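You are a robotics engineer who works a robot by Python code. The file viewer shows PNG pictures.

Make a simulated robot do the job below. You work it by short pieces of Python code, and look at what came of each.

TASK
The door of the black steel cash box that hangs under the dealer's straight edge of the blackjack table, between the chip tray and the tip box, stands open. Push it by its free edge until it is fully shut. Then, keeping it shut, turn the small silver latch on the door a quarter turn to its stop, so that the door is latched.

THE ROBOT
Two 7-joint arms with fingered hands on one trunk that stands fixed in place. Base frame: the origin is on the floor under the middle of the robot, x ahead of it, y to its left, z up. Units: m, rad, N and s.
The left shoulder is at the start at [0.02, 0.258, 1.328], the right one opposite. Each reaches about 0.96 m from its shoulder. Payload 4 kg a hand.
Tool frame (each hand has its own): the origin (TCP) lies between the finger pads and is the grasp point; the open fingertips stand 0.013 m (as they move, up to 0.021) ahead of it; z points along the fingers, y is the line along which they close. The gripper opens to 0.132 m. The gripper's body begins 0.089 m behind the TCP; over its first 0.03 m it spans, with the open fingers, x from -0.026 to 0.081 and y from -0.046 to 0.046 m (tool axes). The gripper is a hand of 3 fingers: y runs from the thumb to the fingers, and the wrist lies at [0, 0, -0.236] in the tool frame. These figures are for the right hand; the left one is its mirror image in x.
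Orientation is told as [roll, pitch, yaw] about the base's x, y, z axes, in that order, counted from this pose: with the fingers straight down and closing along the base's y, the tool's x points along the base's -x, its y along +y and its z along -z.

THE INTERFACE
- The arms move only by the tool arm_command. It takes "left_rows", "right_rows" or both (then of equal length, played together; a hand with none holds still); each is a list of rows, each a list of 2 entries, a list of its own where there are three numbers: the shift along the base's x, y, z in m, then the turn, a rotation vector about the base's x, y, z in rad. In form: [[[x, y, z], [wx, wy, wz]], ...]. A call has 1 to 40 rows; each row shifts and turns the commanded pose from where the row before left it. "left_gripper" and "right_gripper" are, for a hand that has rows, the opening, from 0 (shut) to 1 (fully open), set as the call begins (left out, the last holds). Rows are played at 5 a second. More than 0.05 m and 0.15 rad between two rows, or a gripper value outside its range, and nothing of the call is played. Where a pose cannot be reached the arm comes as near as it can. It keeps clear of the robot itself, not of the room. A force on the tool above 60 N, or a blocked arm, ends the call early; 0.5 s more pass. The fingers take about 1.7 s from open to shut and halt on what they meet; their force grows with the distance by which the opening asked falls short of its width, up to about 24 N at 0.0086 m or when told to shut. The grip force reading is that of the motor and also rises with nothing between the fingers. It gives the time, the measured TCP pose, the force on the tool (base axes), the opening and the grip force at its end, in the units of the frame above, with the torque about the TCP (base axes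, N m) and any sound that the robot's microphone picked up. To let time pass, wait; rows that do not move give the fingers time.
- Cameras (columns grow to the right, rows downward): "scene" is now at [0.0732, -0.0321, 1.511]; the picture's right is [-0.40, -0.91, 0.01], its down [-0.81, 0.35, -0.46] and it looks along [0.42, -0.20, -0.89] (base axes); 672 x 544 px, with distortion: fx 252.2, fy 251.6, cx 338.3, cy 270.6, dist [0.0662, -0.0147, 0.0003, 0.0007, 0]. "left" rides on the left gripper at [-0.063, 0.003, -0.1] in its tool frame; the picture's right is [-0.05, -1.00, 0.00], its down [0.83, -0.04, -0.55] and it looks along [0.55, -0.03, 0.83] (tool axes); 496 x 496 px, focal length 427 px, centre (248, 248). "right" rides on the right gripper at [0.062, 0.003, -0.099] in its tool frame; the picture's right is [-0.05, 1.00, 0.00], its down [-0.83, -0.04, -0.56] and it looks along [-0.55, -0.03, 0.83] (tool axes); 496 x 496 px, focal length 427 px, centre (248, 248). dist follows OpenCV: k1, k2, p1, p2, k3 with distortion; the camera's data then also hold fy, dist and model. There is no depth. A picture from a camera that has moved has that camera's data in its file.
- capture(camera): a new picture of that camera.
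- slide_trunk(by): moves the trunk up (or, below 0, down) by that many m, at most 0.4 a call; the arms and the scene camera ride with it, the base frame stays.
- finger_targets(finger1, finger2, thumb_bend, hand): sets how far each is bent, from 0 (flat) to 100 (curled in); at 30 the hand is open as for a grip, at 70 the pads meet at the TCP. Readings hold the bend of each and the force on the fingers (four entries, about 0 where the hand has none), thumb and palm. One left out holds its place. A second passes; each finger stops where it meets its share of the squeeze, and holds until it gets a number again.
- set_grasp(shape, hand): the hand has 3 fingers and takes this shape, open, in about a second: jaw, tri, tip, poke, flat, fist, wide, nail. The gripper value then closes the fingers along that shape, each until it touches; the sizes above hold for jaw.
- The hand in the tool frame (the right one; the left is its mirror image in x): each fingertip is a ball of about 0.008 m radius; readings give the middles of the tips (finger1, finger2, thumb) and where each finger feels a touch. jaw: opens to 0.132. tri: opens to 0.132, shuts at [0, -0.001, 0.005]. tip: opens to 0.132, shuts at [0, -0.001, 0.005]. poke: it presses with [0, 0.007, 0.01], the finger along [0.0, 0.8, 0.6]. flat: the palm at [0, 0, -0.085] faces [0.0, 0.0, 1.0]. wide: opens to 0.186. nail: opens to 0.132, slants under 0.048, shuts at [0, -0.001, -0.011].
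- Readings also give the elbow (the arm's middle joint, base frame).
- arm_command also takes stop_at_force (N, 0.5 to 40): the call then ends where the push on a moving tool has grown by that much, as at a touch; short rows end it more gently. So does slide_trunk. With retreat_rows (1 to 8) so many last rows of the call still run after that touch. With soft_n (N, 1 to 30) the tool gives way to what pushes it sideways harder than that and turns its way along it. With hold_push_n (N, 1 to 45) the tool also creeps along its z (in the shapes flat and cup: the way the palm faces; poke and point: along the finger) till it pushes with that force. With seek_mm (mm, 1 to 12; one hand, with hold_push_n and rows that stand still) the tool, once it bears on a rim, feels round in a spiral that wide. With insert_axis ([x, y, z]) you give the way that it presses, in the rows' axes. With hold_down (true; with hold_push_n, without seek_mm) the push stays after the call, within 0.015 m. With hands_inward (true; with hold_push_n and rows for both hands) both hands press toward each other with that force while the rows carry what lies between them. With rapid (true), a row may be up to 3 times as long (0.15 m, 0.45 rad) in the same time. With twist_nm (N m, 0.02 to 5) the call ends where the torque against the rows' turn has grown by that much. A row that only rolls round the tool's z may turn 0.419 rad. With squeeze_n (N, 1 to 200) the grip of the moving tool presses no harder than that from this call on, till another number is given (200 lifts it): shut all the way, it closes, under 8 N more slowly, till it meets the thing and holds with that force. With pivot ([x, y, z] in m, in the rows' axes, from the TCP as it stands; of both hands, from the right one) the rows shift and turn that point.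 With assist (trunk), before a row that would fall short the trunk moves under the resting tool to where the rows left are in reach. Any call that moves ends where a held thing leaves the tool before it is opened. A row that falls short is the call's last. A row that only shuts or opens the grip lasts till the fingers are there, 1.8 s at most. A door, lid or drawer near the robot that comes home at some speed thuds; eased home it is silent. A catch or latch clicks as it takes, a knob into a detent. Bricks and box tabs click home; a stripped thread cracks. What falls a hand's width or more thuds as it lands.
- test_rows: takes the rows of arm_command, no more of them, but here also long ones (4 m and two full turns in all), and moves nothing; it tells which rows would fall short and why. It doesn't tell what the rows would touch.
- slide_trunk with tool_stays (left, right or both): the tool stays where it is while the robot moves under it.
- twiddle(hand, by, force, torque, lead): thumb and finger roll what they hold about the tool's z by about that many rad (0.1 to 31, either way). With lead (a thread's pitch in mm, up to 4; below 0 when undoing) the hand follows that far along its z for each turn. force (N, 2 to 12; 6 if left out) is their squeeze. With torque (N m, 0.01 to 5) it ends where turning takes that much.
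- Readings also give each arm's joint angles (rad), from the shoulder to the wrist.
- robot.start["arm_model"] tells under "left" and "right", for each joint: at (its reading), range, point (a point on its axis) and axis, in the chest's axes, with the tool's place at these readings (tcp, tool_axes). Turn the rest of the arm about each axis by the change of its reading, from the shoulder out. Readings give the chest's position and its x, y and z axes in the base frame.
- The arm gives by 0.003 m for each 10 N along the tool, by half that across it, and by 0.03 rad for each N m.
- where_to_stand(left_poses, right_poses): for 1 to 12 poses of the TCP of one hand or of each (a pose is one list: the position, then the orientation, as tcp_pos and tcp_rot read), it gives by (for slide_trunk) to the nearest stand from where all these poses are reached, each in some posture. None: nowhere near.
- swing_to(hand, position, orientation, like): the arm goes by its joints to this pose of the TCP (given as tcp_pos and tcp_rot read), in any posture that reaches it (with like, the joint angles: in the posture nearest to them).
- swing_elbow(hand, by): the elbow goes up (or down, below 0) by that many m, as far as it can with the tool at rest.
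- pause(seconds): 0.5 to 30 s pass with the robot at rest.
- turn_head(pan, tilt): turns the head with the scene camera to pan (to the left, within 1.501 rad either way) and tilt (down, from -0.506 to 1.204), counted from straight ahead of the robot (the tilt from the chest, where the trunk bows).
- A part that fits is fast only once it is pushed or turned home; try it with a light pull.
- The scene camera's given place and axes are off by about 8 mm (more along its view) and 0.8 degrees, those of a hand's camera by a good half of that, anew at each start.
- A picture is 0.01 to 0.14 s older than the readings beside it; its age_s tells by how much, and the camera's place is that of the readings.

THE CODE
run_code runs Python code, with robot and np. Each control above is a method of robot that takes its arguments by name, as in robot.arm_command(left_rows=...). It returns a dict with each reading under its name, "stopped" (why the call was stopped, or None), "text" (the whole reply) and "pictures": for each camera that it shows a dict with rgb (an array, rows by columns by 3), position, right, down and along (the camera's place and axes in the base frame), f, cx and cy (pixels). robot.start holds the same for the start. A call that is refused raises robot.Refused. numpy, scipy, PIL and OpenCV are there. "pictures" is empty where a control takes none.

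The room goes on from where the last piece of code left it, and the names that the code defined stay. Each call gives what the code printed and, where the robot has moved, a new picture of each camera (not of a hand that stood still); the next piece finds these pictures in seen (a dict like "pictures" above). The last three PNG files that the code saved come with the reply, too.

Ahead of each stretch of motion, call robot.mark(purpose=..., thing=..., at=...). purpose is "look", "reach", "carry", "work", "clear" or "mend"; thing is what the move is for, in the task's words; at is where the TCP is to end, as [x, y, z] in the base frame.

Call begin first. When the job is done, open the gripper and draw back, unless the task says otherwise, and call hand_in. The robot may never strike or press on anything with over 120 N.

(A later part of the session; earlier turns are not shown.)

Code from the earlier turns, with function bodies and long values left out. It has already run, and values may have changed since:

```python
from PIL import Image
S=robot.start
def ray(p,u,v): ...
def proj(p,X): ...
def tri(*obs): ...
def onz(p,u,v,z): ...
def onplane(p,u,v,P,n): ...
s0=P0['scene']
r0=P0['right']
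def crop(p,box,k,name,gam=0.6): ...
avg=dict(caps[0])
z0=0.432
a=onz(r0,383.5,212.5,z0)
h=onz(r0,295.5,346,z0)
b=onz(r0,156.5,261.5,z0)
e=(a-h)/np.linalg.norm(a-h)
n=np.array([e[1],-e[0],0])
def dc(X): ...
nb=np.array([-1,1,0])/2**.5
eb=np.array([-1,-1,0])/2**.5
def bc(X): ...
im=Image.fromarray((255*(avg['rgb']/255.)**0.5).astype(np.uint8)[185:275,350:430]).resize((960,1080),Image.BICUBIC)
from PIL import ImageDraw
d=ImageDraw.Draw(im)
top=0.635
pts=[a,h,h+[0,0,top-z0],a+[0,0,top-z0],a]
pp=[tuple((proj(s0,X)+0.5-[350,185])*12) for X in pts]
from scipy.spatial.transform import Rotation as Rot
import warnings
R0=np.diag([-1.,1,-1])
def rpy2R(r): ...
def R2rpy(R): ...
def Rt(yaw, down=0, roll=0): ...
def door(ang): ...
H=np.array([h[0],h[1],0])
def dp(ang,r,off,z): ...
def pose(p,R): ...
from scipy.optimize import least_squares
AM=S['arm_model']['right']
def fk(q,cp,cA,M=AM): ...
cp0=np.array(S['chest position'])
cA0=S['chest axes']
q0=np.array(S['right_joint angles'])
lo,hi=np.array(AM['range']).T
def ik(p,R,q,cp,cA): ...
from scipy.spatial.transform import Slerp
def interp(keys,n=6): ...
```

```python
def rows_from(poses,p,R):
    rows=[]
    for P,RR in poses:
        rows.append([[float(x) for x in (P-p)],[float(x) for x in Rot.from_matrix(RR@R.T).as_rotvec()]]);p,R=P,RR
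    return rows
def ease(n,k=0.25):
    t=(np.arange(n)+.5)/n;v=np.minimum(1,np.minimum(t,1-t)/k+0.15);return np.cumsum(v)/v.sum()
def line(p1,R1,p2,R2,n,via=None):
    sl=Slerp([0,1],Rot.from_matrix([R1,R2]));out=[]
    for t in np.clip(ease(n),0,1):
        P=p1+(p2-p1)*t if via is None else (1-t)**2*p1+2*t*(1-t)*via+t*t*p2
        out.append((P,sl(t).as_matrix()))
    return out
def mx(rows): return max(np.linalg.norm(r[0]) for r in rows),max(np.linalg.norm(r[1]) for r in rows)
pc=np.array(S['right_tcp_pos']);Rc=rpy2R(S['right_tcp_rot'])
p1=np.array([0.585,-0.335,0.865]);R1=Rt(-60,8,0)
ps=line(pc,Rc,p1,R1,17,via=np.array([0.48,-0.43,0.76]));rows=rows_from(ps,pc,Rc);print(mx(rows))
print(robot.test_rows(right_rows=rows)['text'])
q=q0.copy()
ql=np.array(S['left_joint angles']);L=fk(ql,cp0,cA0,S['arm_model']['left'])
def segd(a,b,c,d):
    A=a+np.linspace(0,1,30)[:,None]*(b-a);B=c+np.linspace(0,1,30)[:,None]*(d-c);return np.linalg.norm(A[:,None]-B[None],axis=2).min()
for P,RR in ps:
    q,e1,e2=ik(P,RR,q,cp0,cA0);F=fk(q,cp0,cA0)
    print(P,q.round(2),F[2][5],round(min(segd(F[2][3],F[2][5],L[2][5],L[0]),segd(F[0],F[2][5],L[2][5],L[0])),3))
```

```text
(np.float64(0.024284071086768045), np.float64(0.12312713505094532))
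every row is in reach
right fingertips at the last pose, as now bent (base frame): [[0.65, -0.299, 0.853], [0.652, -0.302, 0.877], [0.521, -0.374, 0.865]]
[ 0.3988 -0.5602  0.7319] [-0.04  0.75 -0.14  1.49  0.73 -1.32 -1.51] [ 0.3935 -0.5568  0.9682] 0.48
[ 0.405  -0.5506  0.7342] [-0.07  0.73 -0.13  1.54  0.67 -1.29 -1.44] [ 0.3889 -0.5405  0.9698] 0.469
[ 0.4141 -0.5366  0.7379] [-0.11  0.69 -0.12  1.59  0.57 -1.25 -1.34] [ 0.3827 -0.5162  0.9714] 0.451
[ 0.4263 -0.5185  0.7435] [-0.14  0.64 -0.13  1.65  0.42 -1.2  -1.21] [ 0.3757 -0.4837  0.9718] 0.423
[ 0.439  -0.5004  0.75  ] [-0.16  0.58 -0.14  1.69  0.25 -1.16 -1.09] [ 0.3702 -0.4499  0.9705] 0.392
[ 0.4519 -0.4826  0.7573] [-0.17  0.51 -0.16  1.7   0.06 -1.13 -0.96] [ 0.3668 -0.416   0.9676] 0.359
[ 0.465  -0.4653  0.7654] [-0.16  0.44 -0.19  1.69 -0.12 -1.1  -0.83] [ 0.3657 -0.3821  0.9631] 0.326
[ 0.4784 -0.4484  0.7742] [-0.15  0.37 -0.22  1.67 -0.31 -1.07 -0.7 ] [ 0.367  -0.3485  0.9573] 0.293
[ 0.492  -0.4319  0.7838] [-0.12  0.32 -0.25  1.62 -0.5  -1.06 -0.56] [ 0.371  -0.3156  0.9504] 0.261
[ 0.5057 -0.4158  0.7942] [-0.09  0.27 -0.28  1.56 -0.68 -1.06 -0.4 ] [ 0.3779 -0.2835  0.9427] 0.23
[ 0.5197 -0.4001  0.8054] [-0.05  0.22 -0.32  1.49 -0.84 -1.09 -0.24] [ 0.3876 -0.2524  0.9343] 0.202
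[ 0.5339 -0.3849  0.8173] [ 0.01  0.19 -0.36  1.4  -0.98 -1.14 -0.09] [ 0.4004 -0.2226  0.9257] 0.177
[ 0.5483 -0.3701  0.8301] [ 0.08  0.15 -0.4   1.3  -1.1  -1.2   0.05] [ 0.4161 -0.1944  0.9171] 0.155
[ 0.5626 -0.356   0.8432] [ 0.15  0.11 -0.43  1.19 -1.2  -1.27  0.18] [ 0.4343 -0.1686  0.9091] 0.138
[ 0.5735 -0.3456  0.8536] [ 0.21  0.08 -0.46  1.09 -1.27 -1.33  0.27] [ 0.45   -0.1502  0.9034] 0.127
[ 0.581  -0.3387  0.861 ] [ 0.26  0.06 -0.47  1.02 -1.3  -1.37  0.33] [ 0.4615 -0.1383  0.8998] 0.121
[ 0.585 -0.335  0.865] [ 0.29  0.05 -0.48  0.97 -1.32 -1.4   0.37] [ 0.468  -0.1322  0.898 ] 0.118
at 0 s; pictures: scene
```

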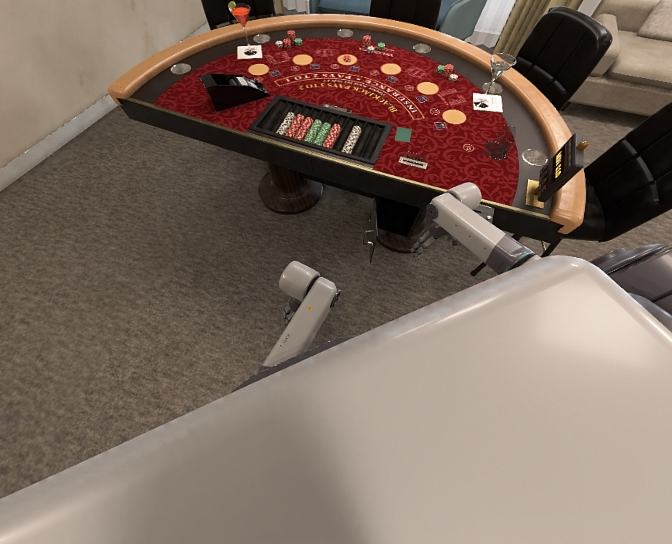

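```python
def rep(r,hand='right'):
    print('stopped',r['stopped'],'t',r['time_s'])
    for k in ('tcp_pos','tcp_rot','wrist_force','moment','opening','grasp_force','finger forces','fingertips','joint angles','elbow'): print(' ',k,r.get(hand+'_'+k))
    for k in r:
        if not k.startswith(('left_','right_')) and k not in('text','pictures','stopped','time_s'): print(' ',k,r[k])
pl=np.array(S['left_tcp_pos']);Rl=rpy2R(S['left_tcp_rot'])
lrows=rows_from(line(pl,Rl,pl+[0,0.14,0],Rl,17),pl,Rl)
t=robot.test_rows(right_rows=rows,left_rows=lrows);print(t['text'])
if 'every row is in reach' in t['text']:
    robot.mark(purpose='reach',thing='free edge of the cash box door',at=[float(x) for x in p1])
    r=robot.arm_command(right_rows=rows,left_rows=lrows,right_gripper=0.3);print(r['text'])
    pc,Rc=p1.copy(),R1.copy();PA=r['pictures']
```

```text
every row is in reach
left fingertips at the last pose, as now bent (base frame): [[0.345, 0.156, 0.732], [0.321, 0.156, 0.732], [0.333, 0.007, 0.733]]
right fingertips at the last pose, as now bent (base frame): [[0.65, -0.299, 0.853], [0.652, -0.302, 0.877], [0.521, -0.374, 0.865]]
time_s: 4.5
left_tcp_pos: [0.3346, 0.0815, 0.7377]
left_tcp_rot: [0.002, 0.001, 0.0]
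left_wrist_force: [-0.6, -0.4, 0.5]
left_moment: [-0.04, 0.03, 0.02]
left_opening: 0.132
left_grasp_force: 0.1
left_shape: jaw
left_bend: [30.0, 30.0, 30.0]
left_finger forces: [0.1, 0.0, 0.1, 0.0, 0.1, 0.0]
left_fingertips: [[-0.012, 0.0742, 0.0057], [0.0121, 0.0747, 0.0058], [0.0003, -0.0744, 0.0037]]
left_joint angles: [-0.052, 0.155, -0.744, 1.785, 0.056, -1.62, 2.328]
left_elbow: [0.0163, 0.288, 0.9916]
right_tcp_pos: [0.5859, -0.335, 0.8635]
right_tcp_rot: [0.012, -1.431, -1.059]
right_wrist_force: [0.4, -0.1, -0.6]
right_moment: [-0.01, 0.01, -0.01]
right_opening: 0.0395
right_grasp_force: 0.0
right_shape: jaw
right_bend: [58.0, 58.0, 58.0]
right_finger forces: [0.0, 0.0, 0.0, 0.0, 0.0, 0.1]
right_fingertips: [[0.0116, 0.0276, 0.0054], [-0.0117, 0.0271, 0.0054], [-0.0001, -0.0285, 0.0041]]
right_joint angles: [0.274, 0.033, -0.454, 0.981, -1.347, -1.388, 0.367]
right_elbow: [0.1297, -0.2566, 1.0049]
left joints allow a turn about the tool's z of: [6.283, -0.873]
right joints allow a turn about the tool's z of: [2.618, -3.316]
trunk travel left (down, up): [-0.354, 0.107]
chest position: [-0.0177, 0.0005, 1.3289]
chest axes: [[0.9995, 0.0, -0.0329], [0.0, 1.0, 0.0002], [0.0329, -0.0002, 0.9995]]
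head pan, tilt: [-0.417, 1.059]
at 5 s; pictures: scene, right, left
```

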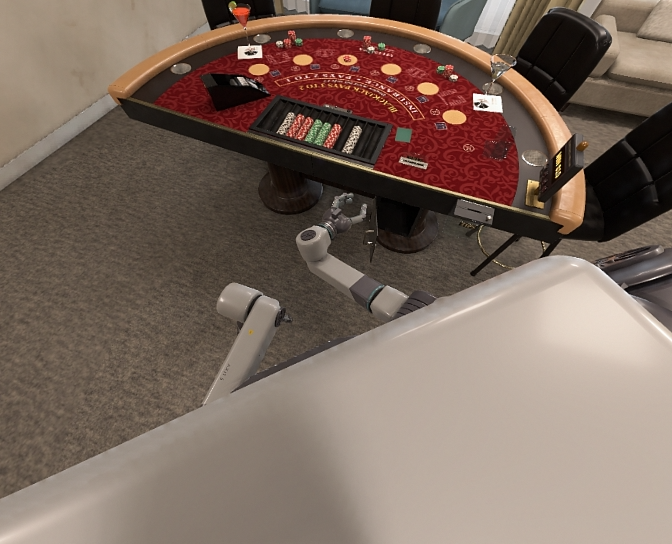

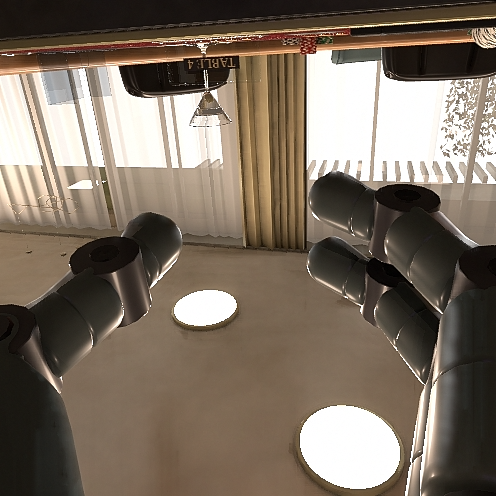

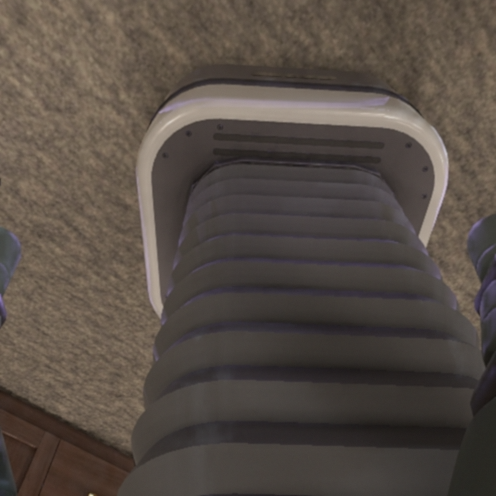

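```python
robot.mark(purpose='reach',thing='free edge of the cash box door',at=[0.585,-0.335,0.545])
r=robot.slide_trunk(by=-0.32);print(r['text'])
```

```text
time_s: 7.7
left_tcp_pos: [0.334, 0.0824, 0.5304]
left_tcp_rot: [-0.002, -0.002, 0.001]
left_wrist_force: [0.2, -0.5, -0.8]
left_moment: [0.01, 0.02, 0.0]
left_opening: 0.132
left_grasp_force: 0.1
left_shape: jaw
left_bend: [30.0, 30.0, 30.0]
left_finger forces: [0.1, 0.1, 0.0, 0.0, 0.0, 0.0]
left_fingertips: [[-0.012, 0.0742, 0.0057], [0.0121, 0.0747, 0.0058], [0.0003, -0.0744, 0.0037]]
left_joint angles: [-0.028, 0.188, -0.768, 1.981, -0.066, -1.646, 2.351]
left_elbow: [0.0199, 0.2985, 0.7707]
left hand out of reach, approached as far as the arm can: row 1 (row 1: the arm would meet the robot's body; short by 0.111 m and 0.0 rad)
right_tcp_pos: [0.5839, -0.3334, 0.6569]
right_tcp_rot: [-0.005, -1.435, -1.042]
right_wrist_force: [-0.2, -1.0, 0.5]
right_moment: [-0.04, -0.02, 0.02]
right_opening: 0.0395
right_grasp_force: 0.0
right_shape: jaw
right_bend: [58.0, 58.0, 58.0]
right_finger forces: [0.1, 0.1, 0.1, 0.1, 0.0, 0.0]
right_fingertips: [[0.0116, 0.0276, 0.0054], [-0.0117, 0.0271, 0.0054], [-0.0001, -0.0285, 0.0041]]
right_joint angles: [0.265, 0.073, -0.433, 1.314, -1.396, -1.428, 0.264]
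right_elbow: [0.1252, -0.273, 0.7629]
trunk travel left (down, up): [-0.145, 0.317]
chest position: [0.0582, -0.0011, 1.1098]
chest axes: [[0.967, 0.0, -0.2549], [0.0, 1.0, 0.0002], [0.2549, -0.0002, 0.967]]
head pan, tilt: [-0.417, 1.059]
at 8 s; pictures: scene, right, left
```

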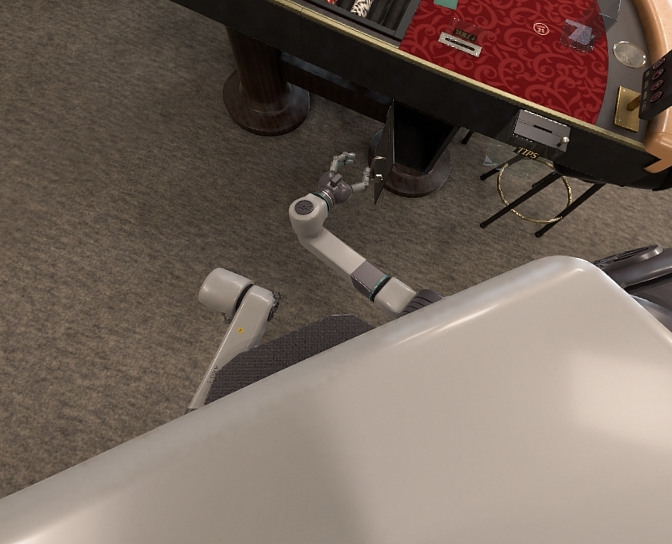

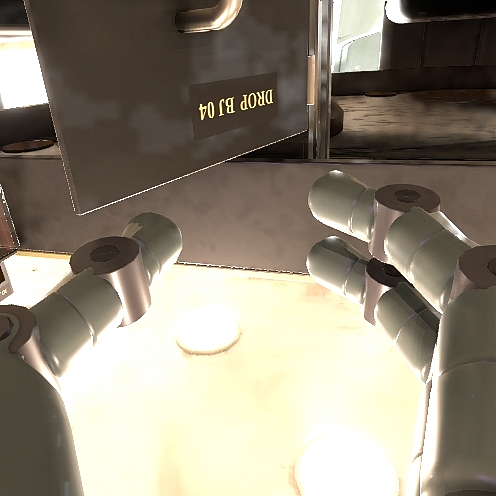

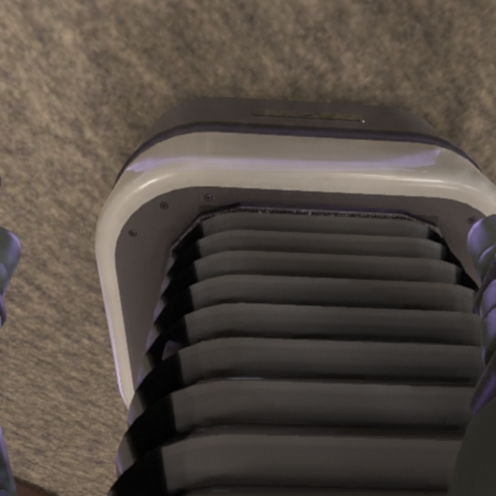

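```python
PB=dict(seen);last=r
sB,rB=PB['scene'],PB['right']
caps=[robot.capture(camera='scene')['pictures']['scene'] for i in range(6)]
sBa=dict(caps[0]);sBa['rgb']=np.mean([c['rgb'] for c in caps],0)
crop(sBa,(350,90,460,215),9,'a.png',0.55)
crop(rB,(0,0,360,240),3,'b.png',0.8)
print({k:v for k,v in rB.items() if k!='rgb'});print({k:v for k,v in sB.items() if k!='rgb'})
cp=np.array(r['chest position']);cA=r['chest axes'];q=np.array(r['right_joint angles'])
print(fk(q,cp,cA)[0])
for dn in (0,5,10,15):
    for ro in (0,-90):
        qq,e1,e2=ik(dp(0,0.1835,0.012,0.54),Rt(-45,dn,ro),q,cp,cA);print(dn,ro,qq.round(2),e1,e2)
```

```text
{'position': array([ 0.5332, -0.2386,  0.6098]), 'right': array([0.868 , 0.4938, 0.0519]), 'down': array([-0.2562,  0.356 ,  0.8987]), 'along': array([ 0.4253, -0.7934,  0.4355]), 'f': 426.9, 'cx': 248.0, 'cy': 248.0, 'age_s': 0.023}
{'position': array([ 0.1869, -0.0289,  1.2673]), 'right': array([-0.3914, -0.9144,  0.103 ]), 'down': array([-0.8959,  0.353 , -0.2698]), 'along': array([ 0.2104, -0.1979, -0.9574]), 'f': 252.2, 'cx': 338.3, 'cy': 270.6, 'fy': 251.6, 'dist': array([ 0.0662, -0.0147,  0.0003,  0.0007,  0.    ]), 'model': 'radial', 'age_s': 0.046}
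[ 0.5839 -0.332   0.6593]
0 0 [ 0.55  0.51 -0.6   0.42 -1.6  -0.94  1.26] 2.1946992679060012e-05 4.6188258317426625e-05
0 -90 [ 0.55  0.51 -0.6   0.42 -1.6  -0.94 -0.31] 9.627955617166915e-06 1.4288302318668813e-05
5 0 [ 0.47  0.55 -0.53  0.6  -1.51 -0.85  1.12] 1.3297793147549844e-05 2.9293063531654217e-05
5 -90 [ 0.47  0.56 -0.54  0.6  -1.5  -0.85 -0.45] 4.077376613601292e-06 9.657951829134427e-06
10 0 [ 0.41  0.57 -0.45  0.73 -1.42 -0.76  0.98] 9.596408978849999e-06 2.3218787422799077e-05
10 -90 [ 0.42  0.59 -0.51  0.73 -1.38 -0.78 -0.59] 2.4934228736310205e-06 1.758593558327647e-05
15 0 [ 0.36  0.57 -0.37  0.83 -1.32 -0.68  0.82] 7.226239656770281e-06 1.9209998542042677e-05
15 -90 [ 0.38  0.62 -0.5   0.83 -1.22 -0.72 -0.74] 3.2407182943545945e-06 2.6692936880586922e-05
at 8 s; pictures: a.png, b.png
```

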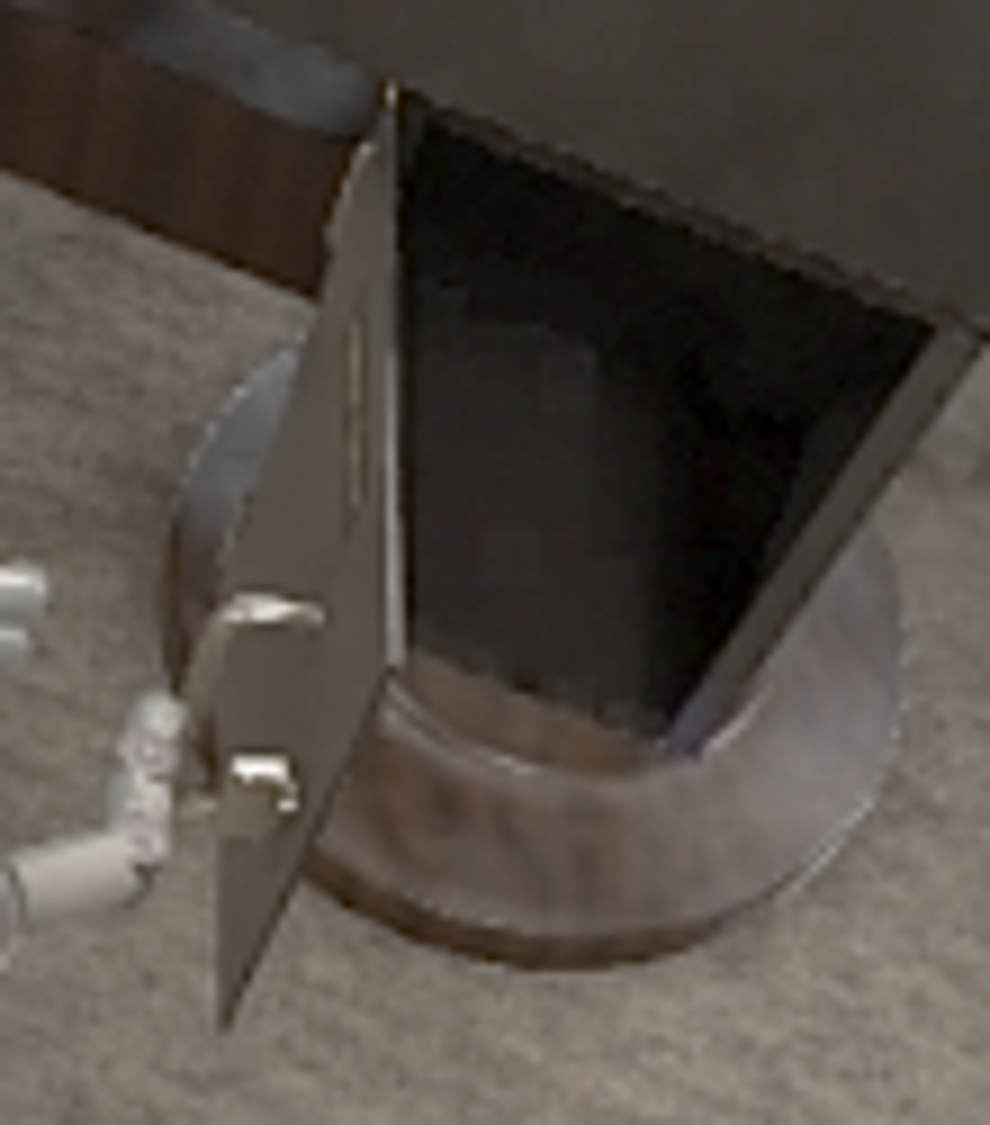

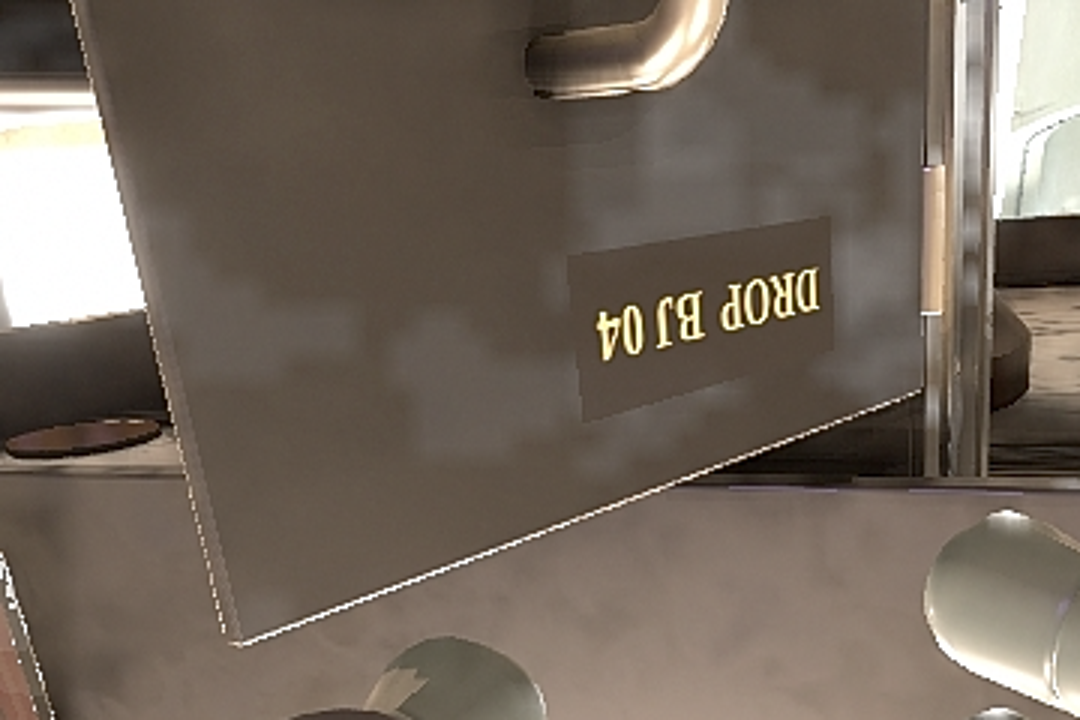

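```python
def adj(p,d):
    # camera with a mount error d (in camera axes)
    A=np.array([p['right'],p['down'],p['along']]).T
    A2=A@Rot.from_rotvec(d[3:]).as_matrix()
    q=dict(p);q['position']=np.array(p['position'])+A@d[:3];q['right'],q['down'],q['along']=A2.T;return q
def mk(x):
    Hx,Hy,ang,W,z0,z1,shut=x[:7]
    def D(r,off,z,a=None):
        t=np.radians(shut-(ang if a is None else a));e=np.array([np.cos(t),np.sin(t),0]);n=np.array([e[1],-e[0],0])
        return np.array([Hx,Hy,0])+r*e+off*n+[0,0,z]
    return D
TH=0.003
def lres(p,A,B,uv):
    a,b=proj(p,A),proj(p,B);d=(b-a)/np.linalg.norm(b-a);w=np.array(uv)-a;return [d[0]*w[1]-d[1]*w[0]]
def res(x,extra=None):
    D=mk(x);W,z0,z1=x[3:6];dr,ds=x[7:13],x[13:19];hr,hz,lr,lz=x[19:23]
    R0_,RB,S0,SB=adj(r0,dr),adj(rB,dr),adj(s0,ds),adj(sB,ds);o=[]
    def pt(p,X,uv,s=1): o.extend((proj(p,X)-uv)/s)
    pt(R0_,D(W,-TH,z0),(383,212.2));pt(R0_,D(0.003,-TH,z0),(295.3,346))
    o+=lres(R0_,D(W,-TH,z0),D(W,-TH,z1-.03),(463,354))
    o+=lres(R0_,D(W,-TH,z1),D(.05,-TH,z1),(452.5,414.5));o+=lres(R0_,D(W,-TH,z1),D(.05,-TH,z1),(367,494.5))
    pt(R0_,D(W,-TH-0.002,z0,0),(156,261.5),3)
    o+=list(np.array(lres(R0_,D(W,-TH-0.002,z0,0),D(0,-TH-0.002,z0,0),(289.5,349.5)))/2)
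    pt(RB,D(W,0,z1),(80,214.5));pt(RB,D(0.003,0,z1),(307,129.6),1.5)
    o+=lres(RB,D(W,0,z1),D(W,0,z1-.08),(28,0))
    pt(RB,D(hr,0,hz),(540/3-.5,66/3-.5),2)
    pt(S0,D(W,0,z0),(370,262.7));pt(S0,D(W,0,z1),(377,235.3))
    pt(SB,D(W,0,z0),(374.2,204.3));pt(SB,D(W,0,z1),(393,163.4));pt(SB,D(0,0,z1),(393.2,99.3),2);pt(SB,D(W,-TH,z0,0),(427,173.6),1.5)
    pt(SB,D(hr,0,hz),(350+320/9-.5,90+615/9-.5));pt(SB,D(lr,0,lz),(350+290/9-.5,90+790/9-.5));pt(R0_,D(lr,-TH,lz),(340+335/6-.5,200+612/6-.5),1.5)
    o+=list(dr[:3]/0.003)+list(dr[3:]/0.005)+list(ds[:3]/0.006)+list(ds[3:]/0.009)+[(x[6]+134.9)/0.7]
    if extra: o+=extra(x)
    return np.array(o)
x0=np.r_[0.757,-0.519,70,0.218,0.432,0.66,-135,np.zeros(12),0.135,0.59,0.1835,0.54]
s=least_squares(res,x0,x_scale=np.r_[.01,.01,1,.01,.01,.01,1,np.ones(16)*.01]);X=s.x
print(X);print(s.fun.round(1));print(np.sqrt(np.diag(np.linalg.inv(s.jac.T@s.jac))))
D=mk(X);print(D(X[21],0,X[22]),D(X[21],0,X[22],0))
RB=adj(rB,X[7:13]);e_=D(1,0,0)-D(0,0,0);n_=D(0,1,0)-D(0,0,0)
for uv in [(700/3,0),(725/3,0),(668/3,0)]:
    Y=onplane(RB,*uv,D(X[19],0,0),e_);print('handle',(Y-D(0,0,0))@n_,Y[2])
Y=onplane(RB,934/3,240/3,D(0,0.002,0),n_);print('hinge barrel',(Y-D(0,0,0))@e_,Y[2])
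```

```text
[   0.7464   -0.5183   70.0996    0.2171    0.4483    0.6703 -134.675
   -0.0006   -0.0014   -0.0105    0.0001    0.003     0.0027    0.0033
   -0.        0.0011   -0.003     0.0011    0.002     0.1382    0.5932
    0.1832    0.5541]
[ 0.5 -0.6 -0.3  0.6 -0.4  0.8  0.1  0.  -0.3  0.6 -0.3 -0.2 -0.3 -0.8
 -0.1  0.1  0.  -0.1 -0.3 -0.3  0.3  0.2 -0.5  0.5 -0.7 -0.6  0.6 -0.6
  0.2  0.2  0.2  0.4  0.6 -0.1  0.2 -0.2 -0.5 -3.5  0.   0.6  0.5  0.5
 -0.   0.2 -0.3  0.1  0.2  0.3]
[0.002  0.0032 0.6841 0.0017 0.0047 0.0027 0.5771 0.0024 0.0022 0.0011
 0.0038 0.0042 0.0034 0.0049 0.0048 0.0049 0.005  0.0051 0.0068 0.0022
 0.0026 0.0022 0.0041]
[ 0.58   -0.4415  0.5541] [ 0.6176 -0.6485  0.5541]
handle 0.03474938305463697 0.5867019768240432
handle 0.03943563479670247 0.5871087271517265
handle 0.0285811621060161 0.5861665967313452
hinge barrel -0.0006211372832327142 0.6338047509490244
at 8 s; pictures: none, as the robot has not moved
```

```python
pT=np.array(last['right_tcp_pos']);RT=rpy2R(last['right_tcp_rot'])
def totool(p,pT,RT):
    q=dict(p);q['position']=RT.T@(p['position']-pT)
    for k in('right','down','along'): q[k]=RT.T@p[k]
    return q
cT=totool(rB,pT,RT);print({k:v for k,v in cT.items() if k!='rgb'})
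im=Image.fromarray((255*(rB['rgb']/255.)**0.7).astype(np.uint8)).resize((1488,1488),Image.BICUBIC);d=ImageDraw.Draw(im)
for cam,col in ((cT,'red'),(adj(cT,X[7:13]),'lime')):
    for t in last['right_fingertips']:
        u=(proj(cam,t)+.5)*3;rr=0.008*427/((np.array(t)-cam['position'])@cam['along'])*3
        d.ellipse([u[0]-rr,u[1]-rr,u[0]+rr,u[1]+rr],outline=col)
im.crop((0,450,1488,1250)).save('a.png')
cam=adj(cT,X[7:13])
for nm,uv,x in [('f1 dip',(407,197),0.021),('f1 pip',(494,261),0.021),('th dip',(104,254),0.009),('th pip',(0,325),0.009)]:
    print(nm,onplane(cam,*uv,[x,0,0],np.array([1.,0,0])))
```

```text
{'position': array([ 0.0612,  0.0036, -0.1001]), 'right': array([-0.053 ,  0.9986, -0.0006]), 'down': array([-0.8313, -0.0444, -0.5541]), 'along': array([-0.5533, -0.0289,  0.8325]), 'f': 426.9, 'cx': 248.0, 'cy': 248.0, 'age_s': 0.023}
f1 dip [ 0.021   0.0384 -0.0186]
f1 pip [ 0.021   0.0458 -0.045 ]
th dip [ 0.009  -0.036  -0.0185]
th pip [ 0.009  -0.0508 -0.0432]
at 8 s; pictures: a.png
```

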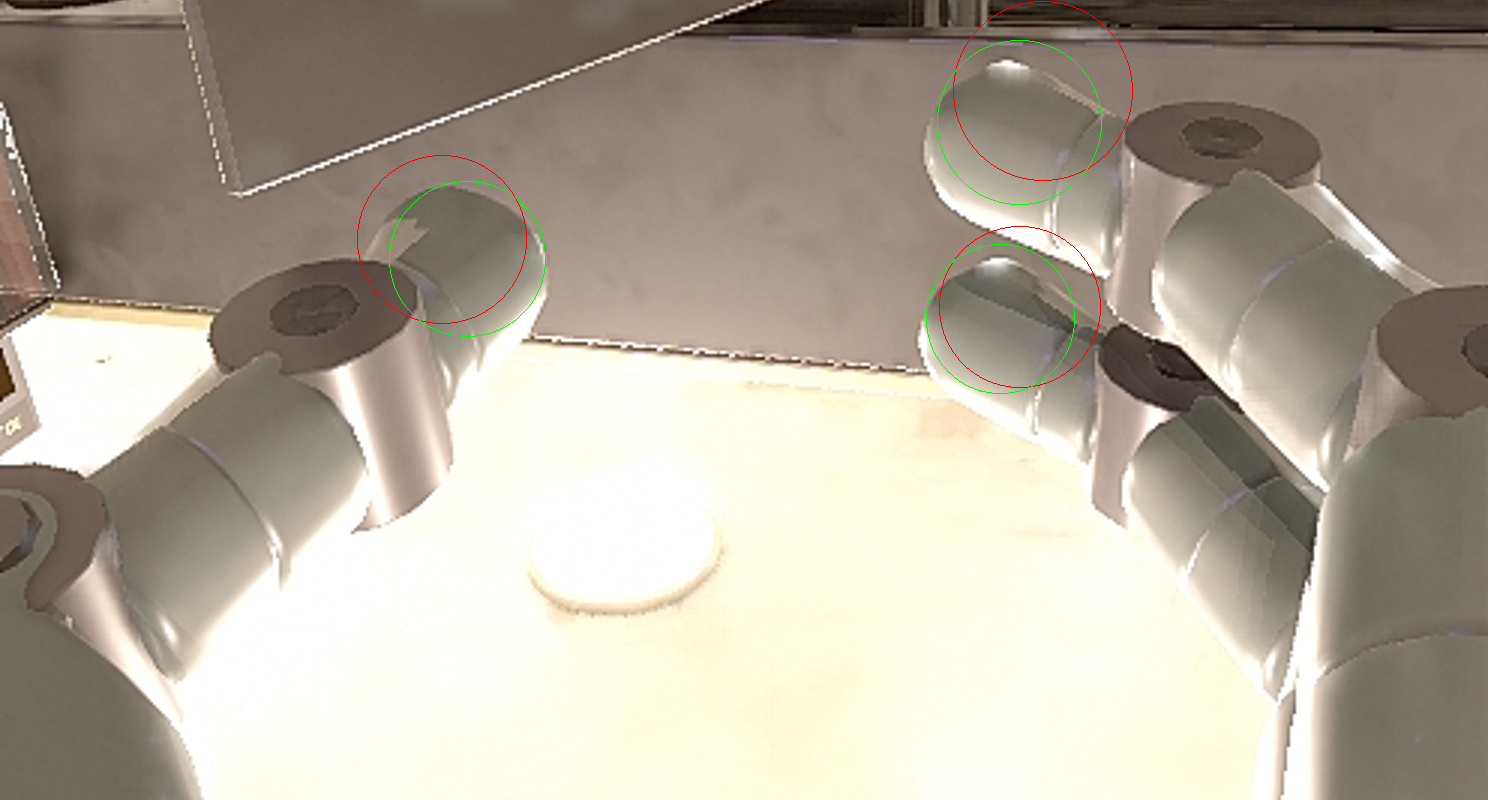

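```python
def cur(r): return np.array(r['right_tcp_pos']),rpy2R(r['right_tcp_rot'])
THB=np.array([0,-0.0205,0.0041])
def pose_thumb(a,rr,off,z,yaw,dn=0,tip=None):
    R=Rt(yaw,dn,0);return D(rr,off,z,a)-R@(THB if tip is None else tip),R
p2,R2=pose_thumb(X[2],0.203,0.038,0.554,-60,4)
print(p2)
pc,Rc=cur(last)
c=dict(cam);c['position']=p2+R2@cam['position']
for k in('right','down','along'): c[k]=R2@cam[k]
print('latch px',proj(c,D(0.183,0.0,0.554)),proj(c,D(0.183,0.02,0.554)),'thumb',proj(cam,THB))
rows=rows_from(line(pc,Rc,p2,R2,7,via=np.array([0.586,-0.345,0.57])),pc,Rc);print(mx(rows))
t=robot.test_rows(right_rows=rows);print(t['text'])
if 'every row is in reach' in t['text']:
    robot.mark(purpose='reach',thing='free edge of the cash box door',at=[float(x) for x in p2])
    last=robot.arm_command(right_rows=rows,right_gripper=0.18);rep(last);pc,Rc=p2,R2
    PC=last['pictures'];crop(PC['right'],(0,0,400,330),3,'a.png',0.8)
```

```text
[ 0.5937 -0.3849  0.5543]
latch px [144.3834 190.5714] [182.3441 200.2966] thumb [181.0466 234.2061]
(np.float64(0.02633493346422314), np.float64(0.011238375288866032))
every row is in reach
right fingertips at the last pose, as now bent (base frame): [[0.619, -0.375, 0.542], [0.62, -0.377, 0.566], [0.571, -0.403, 0.554]]
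stopped None t 10.2
  tcp_pos [0.5942, -0.3849, 0.5538]
  tcp_rot [0.019, -1.496, -1.065]
  wrist_force [0.5, 0.3, 0.4]
  moment [-0.01, -0.02, -0.02]
  opening 0.0235
  grasp_force 0.0
  finger forces [0.0, 0.0, 0.0, 0.1, 0.1, 0.0]
  fingertips [[0.0126, 0.0207, 0.0049], [-0.0118, 0.0201, 0.005], [0.0008, -0.0211, 0.0033]]
  joint angles [0.398, 0.103, -0.45, 0.841, -1.442, -1.361, 0.639]
  elbow [0.1688, -0.2795, 0.7681]
  right joints allow a turn about the tool's z of [2.269, -3.665]
  trunk travel left (down, up) [-0.145, 0.317]
  chest position [0.0578, -0.0008, 1.109]
  chest axes [[0.9668, 0.0001, -0.2556], [0.0, 1.0, 0.0003], [0.2556, -0.0003, 0.9668]]
  head pan, tilt [-0.417, 1.059]
Traceback (most recent call last):
  File "code13", line 17, in <module>
    PC=last['pictures'];crop(PC['right'],(0,0,400,330),3,'a.png',0.8)
                             ~~^^^^^^^^^
KeyError: 'right'
at 10 s; pictures: scene, right
```

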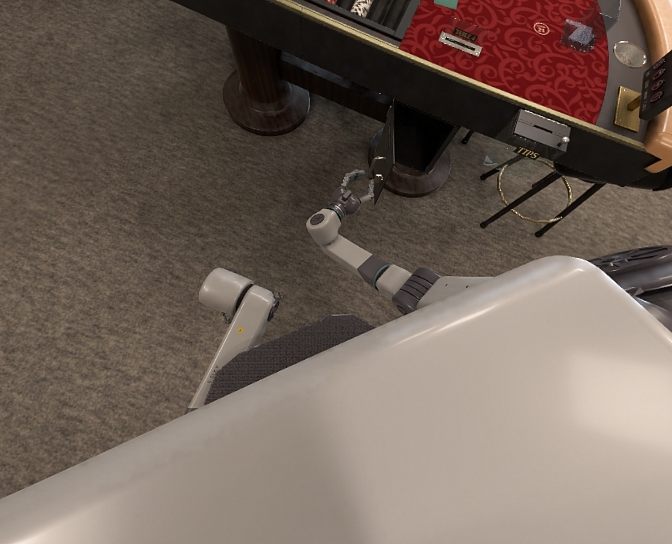

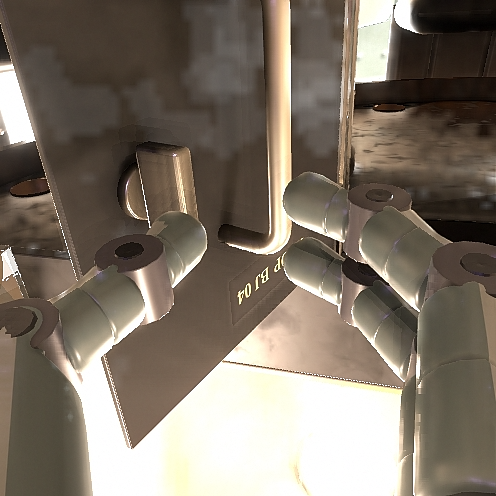

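```python
PC=dict(seen);rC=PC['right'];lastC=last
crop(rC,(100,120,310,280),6,'a.png',0.8)
crop(rC,(0,0,400,470),2,'b.png',0.8)
RC=adj(rC,X[7:13])
for nm,P in [('latch',D(X[21],0,X[22])),('hpost',D(X[19],0,X[20])),('top free',D(X[3],0,X[5])),('edge',D(X[3],0,.52))]: print(nm,proj(RC,P))
```

```text
latch [141.4521 191.5002]
hpost [221.68   233.7426]
top free [130.9606 449.6538]
edge [ 34.0392 121.3486]
at 10 s; pictures: a.png, b.png
```

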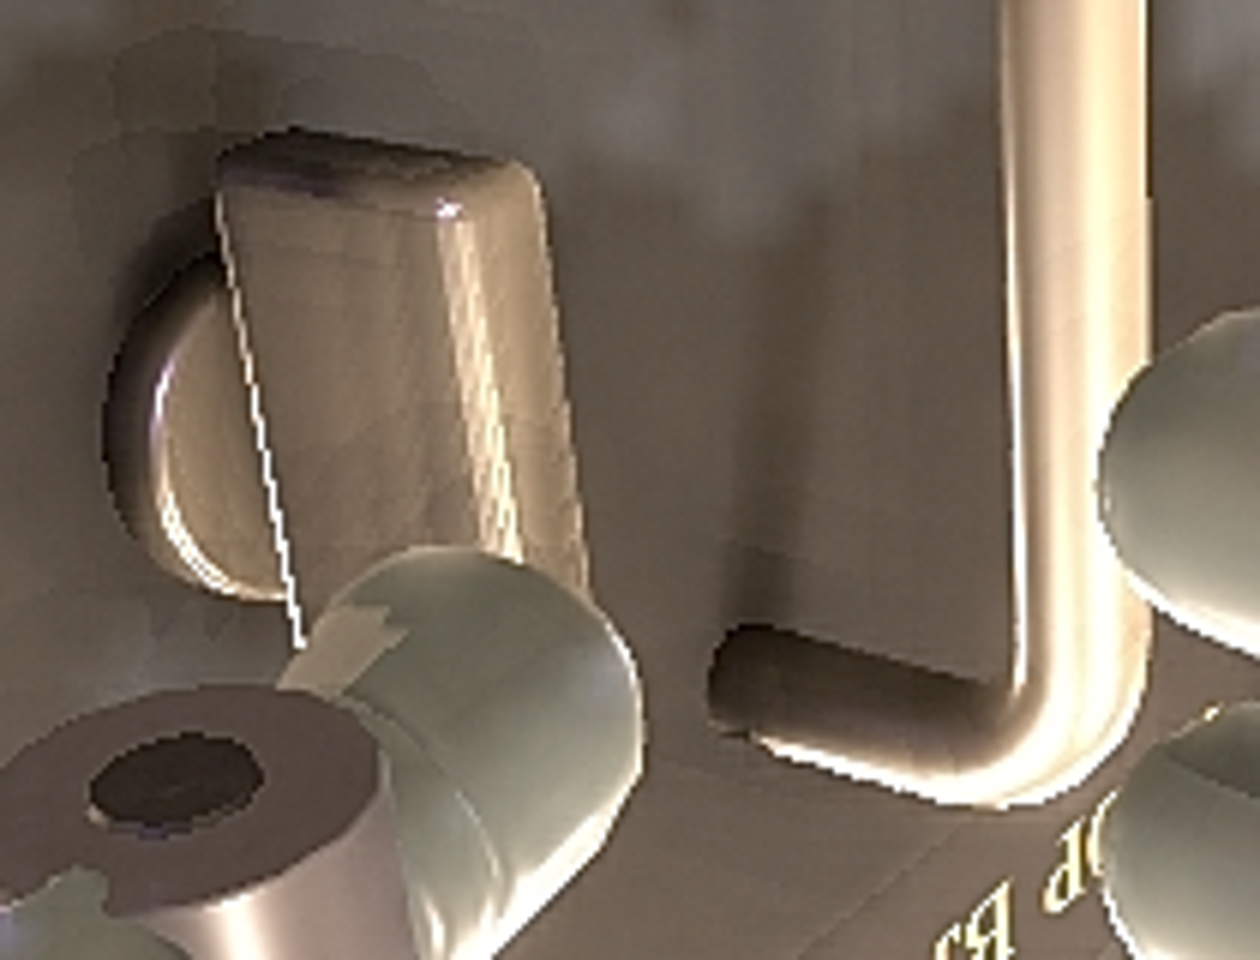

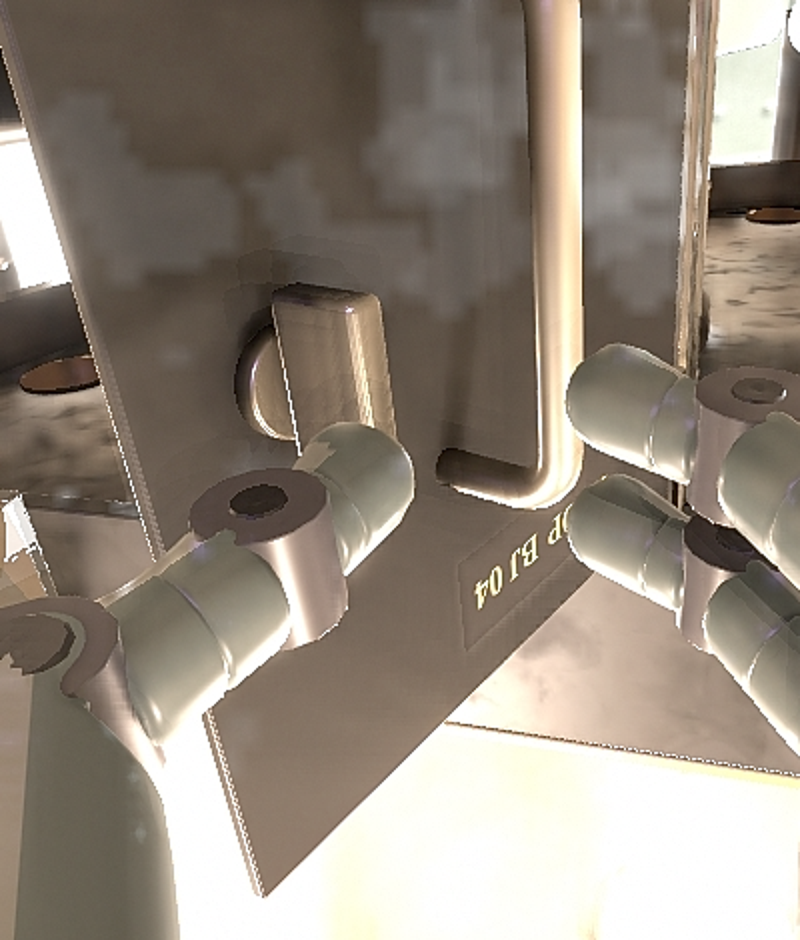

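```python
def extraC(x):
    D=mk(x);W,z0,z1=x[3:6];RC=adj(rC,x[7:13]);o=[]
    o+=list(proj(RC,D(W,0,z1))-[131.3,447])
    o+=lres(RC,D(W,0,z1),D(W,0,.5),(41,142))
    o+=list((proj(RC,D(x[19],0,x[20]))-[223.5,233])/1.5)
    o+=lres(RC,D(W,0,z1),D(.05,0,z1),(290,292))
    c=adj(cT,x[7:13])
    o+=list((proj(c,[-0.0001,-0.0285,0.0041])-[156,239])/3)+list((proj(c,[0.0116,0.0276,0.0054])-[336,197])/3)
    return o
s=least_squares(lambda x:res(x,extraC),X,x_scale=np.r_[.01,.01,1,.01,.01,.01,1,np.ones(16)*.01]);X=s.x;print(X);print(s.fun.round(1))
D=mk(X);RC=adj(rC,X[7:13]);O=D(0,0,0);e_=D(1,0,0)-O;n_=D(0,1,0)-O
def dc(Y): return np.array([(Y-O)@e_,(Y-O)@n_,Y[2]])
px=lambda u,v:(100+u/6-.5,120+v/6-.5)
for nm,uv in [('rosette base left',(103,420)),('ros base bottom',(205,255)),('ros top',(260,600))]:
    print(nm,dc(onplane(RC,*px(*uv),O,n_)),dc(onplane(RC,*px(*uv),O+0.004*n_,n_)))
for nm,uv in [('wing root near',(217,185)),('wing root near top',(302,645)),('wing root far',(295,130))]:
    print(nm,dc(onplane(RC,*px(*uv),O+0.004*n_,n_)))
for nm,uv,rr in [('tip near',(450,210),0.187),('tip far',(540,185),0.181),('tip far top',(590,590),0.181)]:
    print(nm,dc(onplane(RC,*px(*uv),O+rr*e_,e_)))
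for uv in [(1000,0),(1148,0),(1010,600),(1150,600)]:
    print('pull',dc(onplane(RC,*px(*uv),O+X[19]*e_,e_)))
im=Image.open('a.png');d=ImageDraw.Draw(im)
def dl(pts,col='red'): d.line([tuple((proj(RC,P)+.5-[100,120])*6) for P in pts],fill=col,width=1)
lr,lz=X[21:23]
for off in(0,0.004): dl([D(lr+0.012*np.cos(t),off,lz+0.012*np.sin(t)) for t in np.linspace(0,6.3,40)])
for off in(0.004,0.022): dl([D(lr+a*.004,off,lz+b*.017) for a,b in[(-1,-1),(1,-1),(1,1),(-1,1),(-1,-1)]],'lime')
im.save('a.png')
```

```text
[   0.7469   -0.5195   70.1447    0.2177    0.4465    0.6694 -134.6631
   -0.       -0.0022   -0.0111    0.0005   -0.0012    0.0039    0.0034
    0.0001    0.0009   -0.0032    0.0014    0.0022    0.1381    0.5922
    0.184     0.5531]
[ 0.4 -0.6  0.1  0.6 -1.2  0.2 -0.2  0.1 -0.3  0.7  0.4 -0.5  0.1 -1.
 -0.4  0.5  0.3 -0.1 -0.3 -0.3  0.3  0.2 -0.4  0.5 -0.7 -0.6  0.6 -0.6
  0.2  0.2 -0.   0.4  0.7 -0.1  0.3 -0.  -0.7 -3.7  0.1 -0.2  0.8  0.6
  0.   0.1 -0.4  0.2  0.2  0.3  0.2  1.1  0.6 -0.6 -0.3  0.2 -0.  -0.1
  0.9 -1.2]
rosette base left [0.1948 0.     0.5486] [0.1976 0.004  0.5469]
ros base bottom [0.1848 0.     0.5412] [0.188  0.004  0.5397]
ros top [ 0.1858 -0.      0.5646] [0.1889 0.004  0.5624]
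wing root near [0.1861 0.004  0.5359]
wing root near top [0.1862 0.004  0.5668]
wing root far [0.1794 0.004  0.5343]
tip near [0.187  0.0245 0.5345]
tip far [0.181  0.0257 0.5346]
tip far top [0.181  0.0256 0.5601]
pull [0.1381 0.029  0.5333]
pull [0.1381 0.0405 0.5324]
pull [0.1381 0.0279 0.5784]
pull [0.1381 0.0403 0.5756]
at 10 s; pictures: a.png
```

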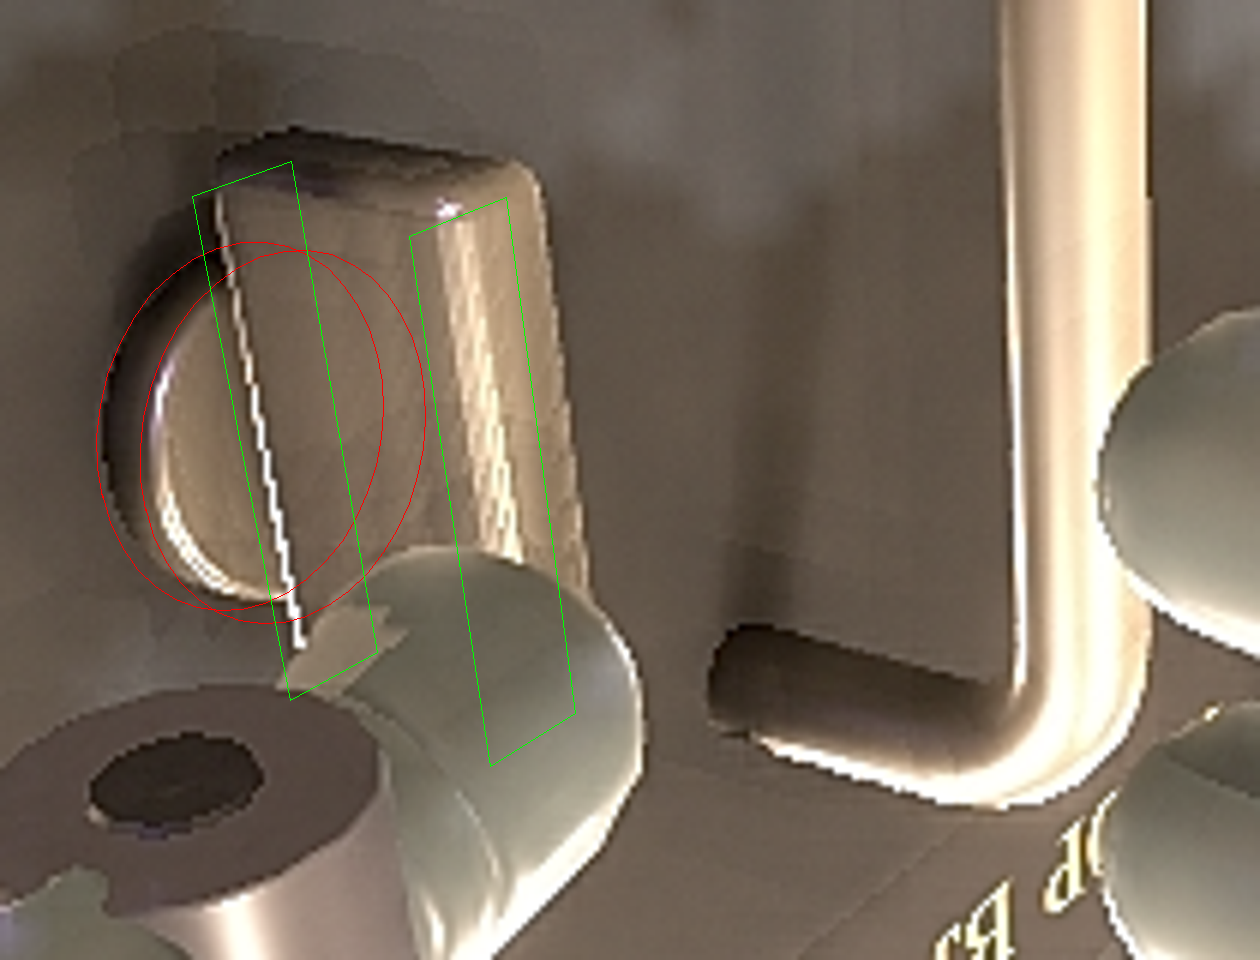

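```python
LR,LZ=0.183,0.552
THB=np.array([0.0003,-0.0208,0.0035])
def push_pose(a,off=0.008):
    f=np.clip(a/70.1,0,1.2)
    return pose_thumb(a,0.2035,off,LZ,-30-30*min(f,1),2+2*min(f,1))
a0=X[2]+np.degrees(0.030/0.2035)
N=24
ps=[push_pose(a0+(5-a0)*t) for t in ease(N,0.3)]
rows=rows_from(ps,pc,Rc);print(mx(rows),rows[0])
t=robot.test_rows(right_rows=rows);print(t['text'])
if 'every row is in reach' in t['text']:
    robot.mark(purpose='work',thing='cash box door, pushed shut by its free edge',at=[float(x) for x in ps[-1][0]])
    last=robot.arm_command(right_rows=rows);rep(last);pc,Rc=ps[-1];print(pc)
```

```text
(np.float64(0.013637919931987081), np.float64(0.02930300056504465)) [[0.0020009979066539785, -0.005419923912137803, -0.0017425846691685454], [0.0, 0.0, 0.0]]
every row is in reach
right fingertips at the last pose, as now bent (base frame): [[0.61, -0.611, 0.54], [0.61, -0.612, 0.564], [0.587, -0.646, 0.552]]
stopped None t 15.8
  tcp_pos [0.596, -0.6248, 0.5522]
  tcp_rot [0.079, -1.53, -0.647]
  wrist_force [-0.1, -0.6, 0.7]
  moment [-0.03, 0.01, 0.03]
  opening 0.0238
  grasp_force 0.1
  finger forces [0.1, 0.1, 0.0, 0.0, 0.1, 0.0]
  fingertips [[0.0126, 0.0207, 0.0049], [-0.0118, 0.0201, 0.005], [0.0008, -0.0211, 0.0033]]
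  joint angles [0.319, 0.712, -0.576, 0.799, -1.651, -0.848, 1.286]
  elbow [0.1359, -0.4671, 0.8349]
  right joints allow a turn about the tool's z of [1.571, -4.363]
  trunk travel left (down, up) [-0.145, 0.317]
  chest position [0.0574, -0.0024, 1.1082]
  chest axes [[0.9668, 0.0004, -0.2555], [0.0, 1.0, 0.0016], [0.2555, -0.0015, 0.9668]]
  head pan, tilt [-0.417, 1.059]
[ 0.5948 -0.6257  0.5524]
at 16 s; pictures: scene, right
```

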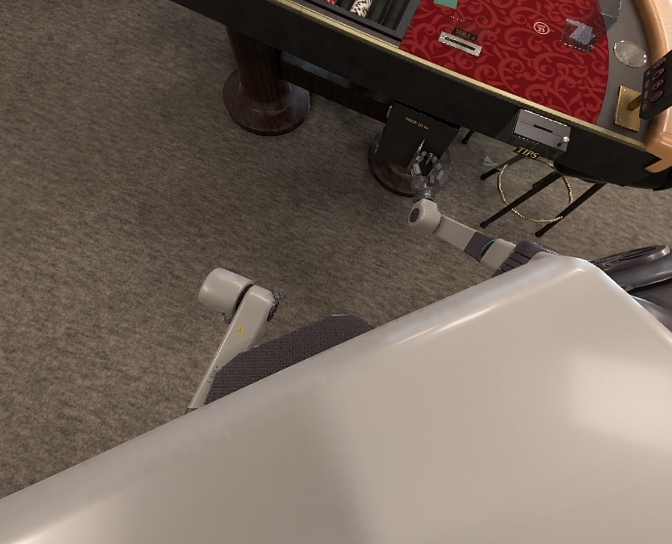

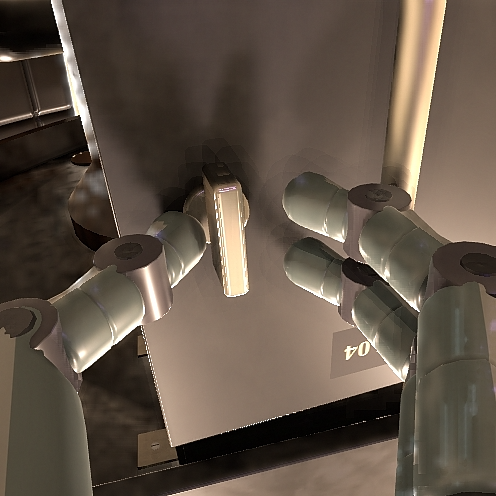

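```python
PD=dict(seen);rD=PD['right'];lastD=last
RD=adj(rD,X[7:13])
def overlay(Rcam,a,box,k,name,lr=LR,lz=LZ,gam=0.8,ang=0):
    crop(Rcam,box,k,name,gam);im=Image.open(name);d=ImageDraw.Draw(im)
    def dl(pts,col='red'): d.line([tuple((proj(Rcam,P)+.5-box[:2])*k) for P in pts],fill=col,width=1)
    for off in(0,0.004): dl([D(lr+0.011*np.cos(t),off,lz+0.011*np.sin(t),a) for t in np.linspace(0,6.3,40)])
    c,s_=np.cos(ang),np.sin(ang)
    for off in(0.004,0.024): dl([D(lr+u*.0035*c-b*.0175*s_,off,lz+b*.0175*c+u*.0035*s_,a) for u,b in[(-1,-1),(1,-1),(1,1),(-1,1),(-1,-1)]],'lime')
    dl([D(X[3],0,.5,a),D(X[3],0,X[5],a),D(.08,0,X[5],a)],'cyan')
    dl([D(X[3],-0.004,.5,0),D(X[3],-0.004,X[5],0),D(.08,-0.004,X[5],0)],'yellow')
    im.save(name)
overlay(RD,5,(120,130,340,330),5,'a.png')
overlay(RD,5,(0,0,496,496),2,'b.png')
crop(rD,(120,380,300,496),6,'c.png',0.6)
```

```text
at 16 s; pictures: a.png, b.png, c.png
```

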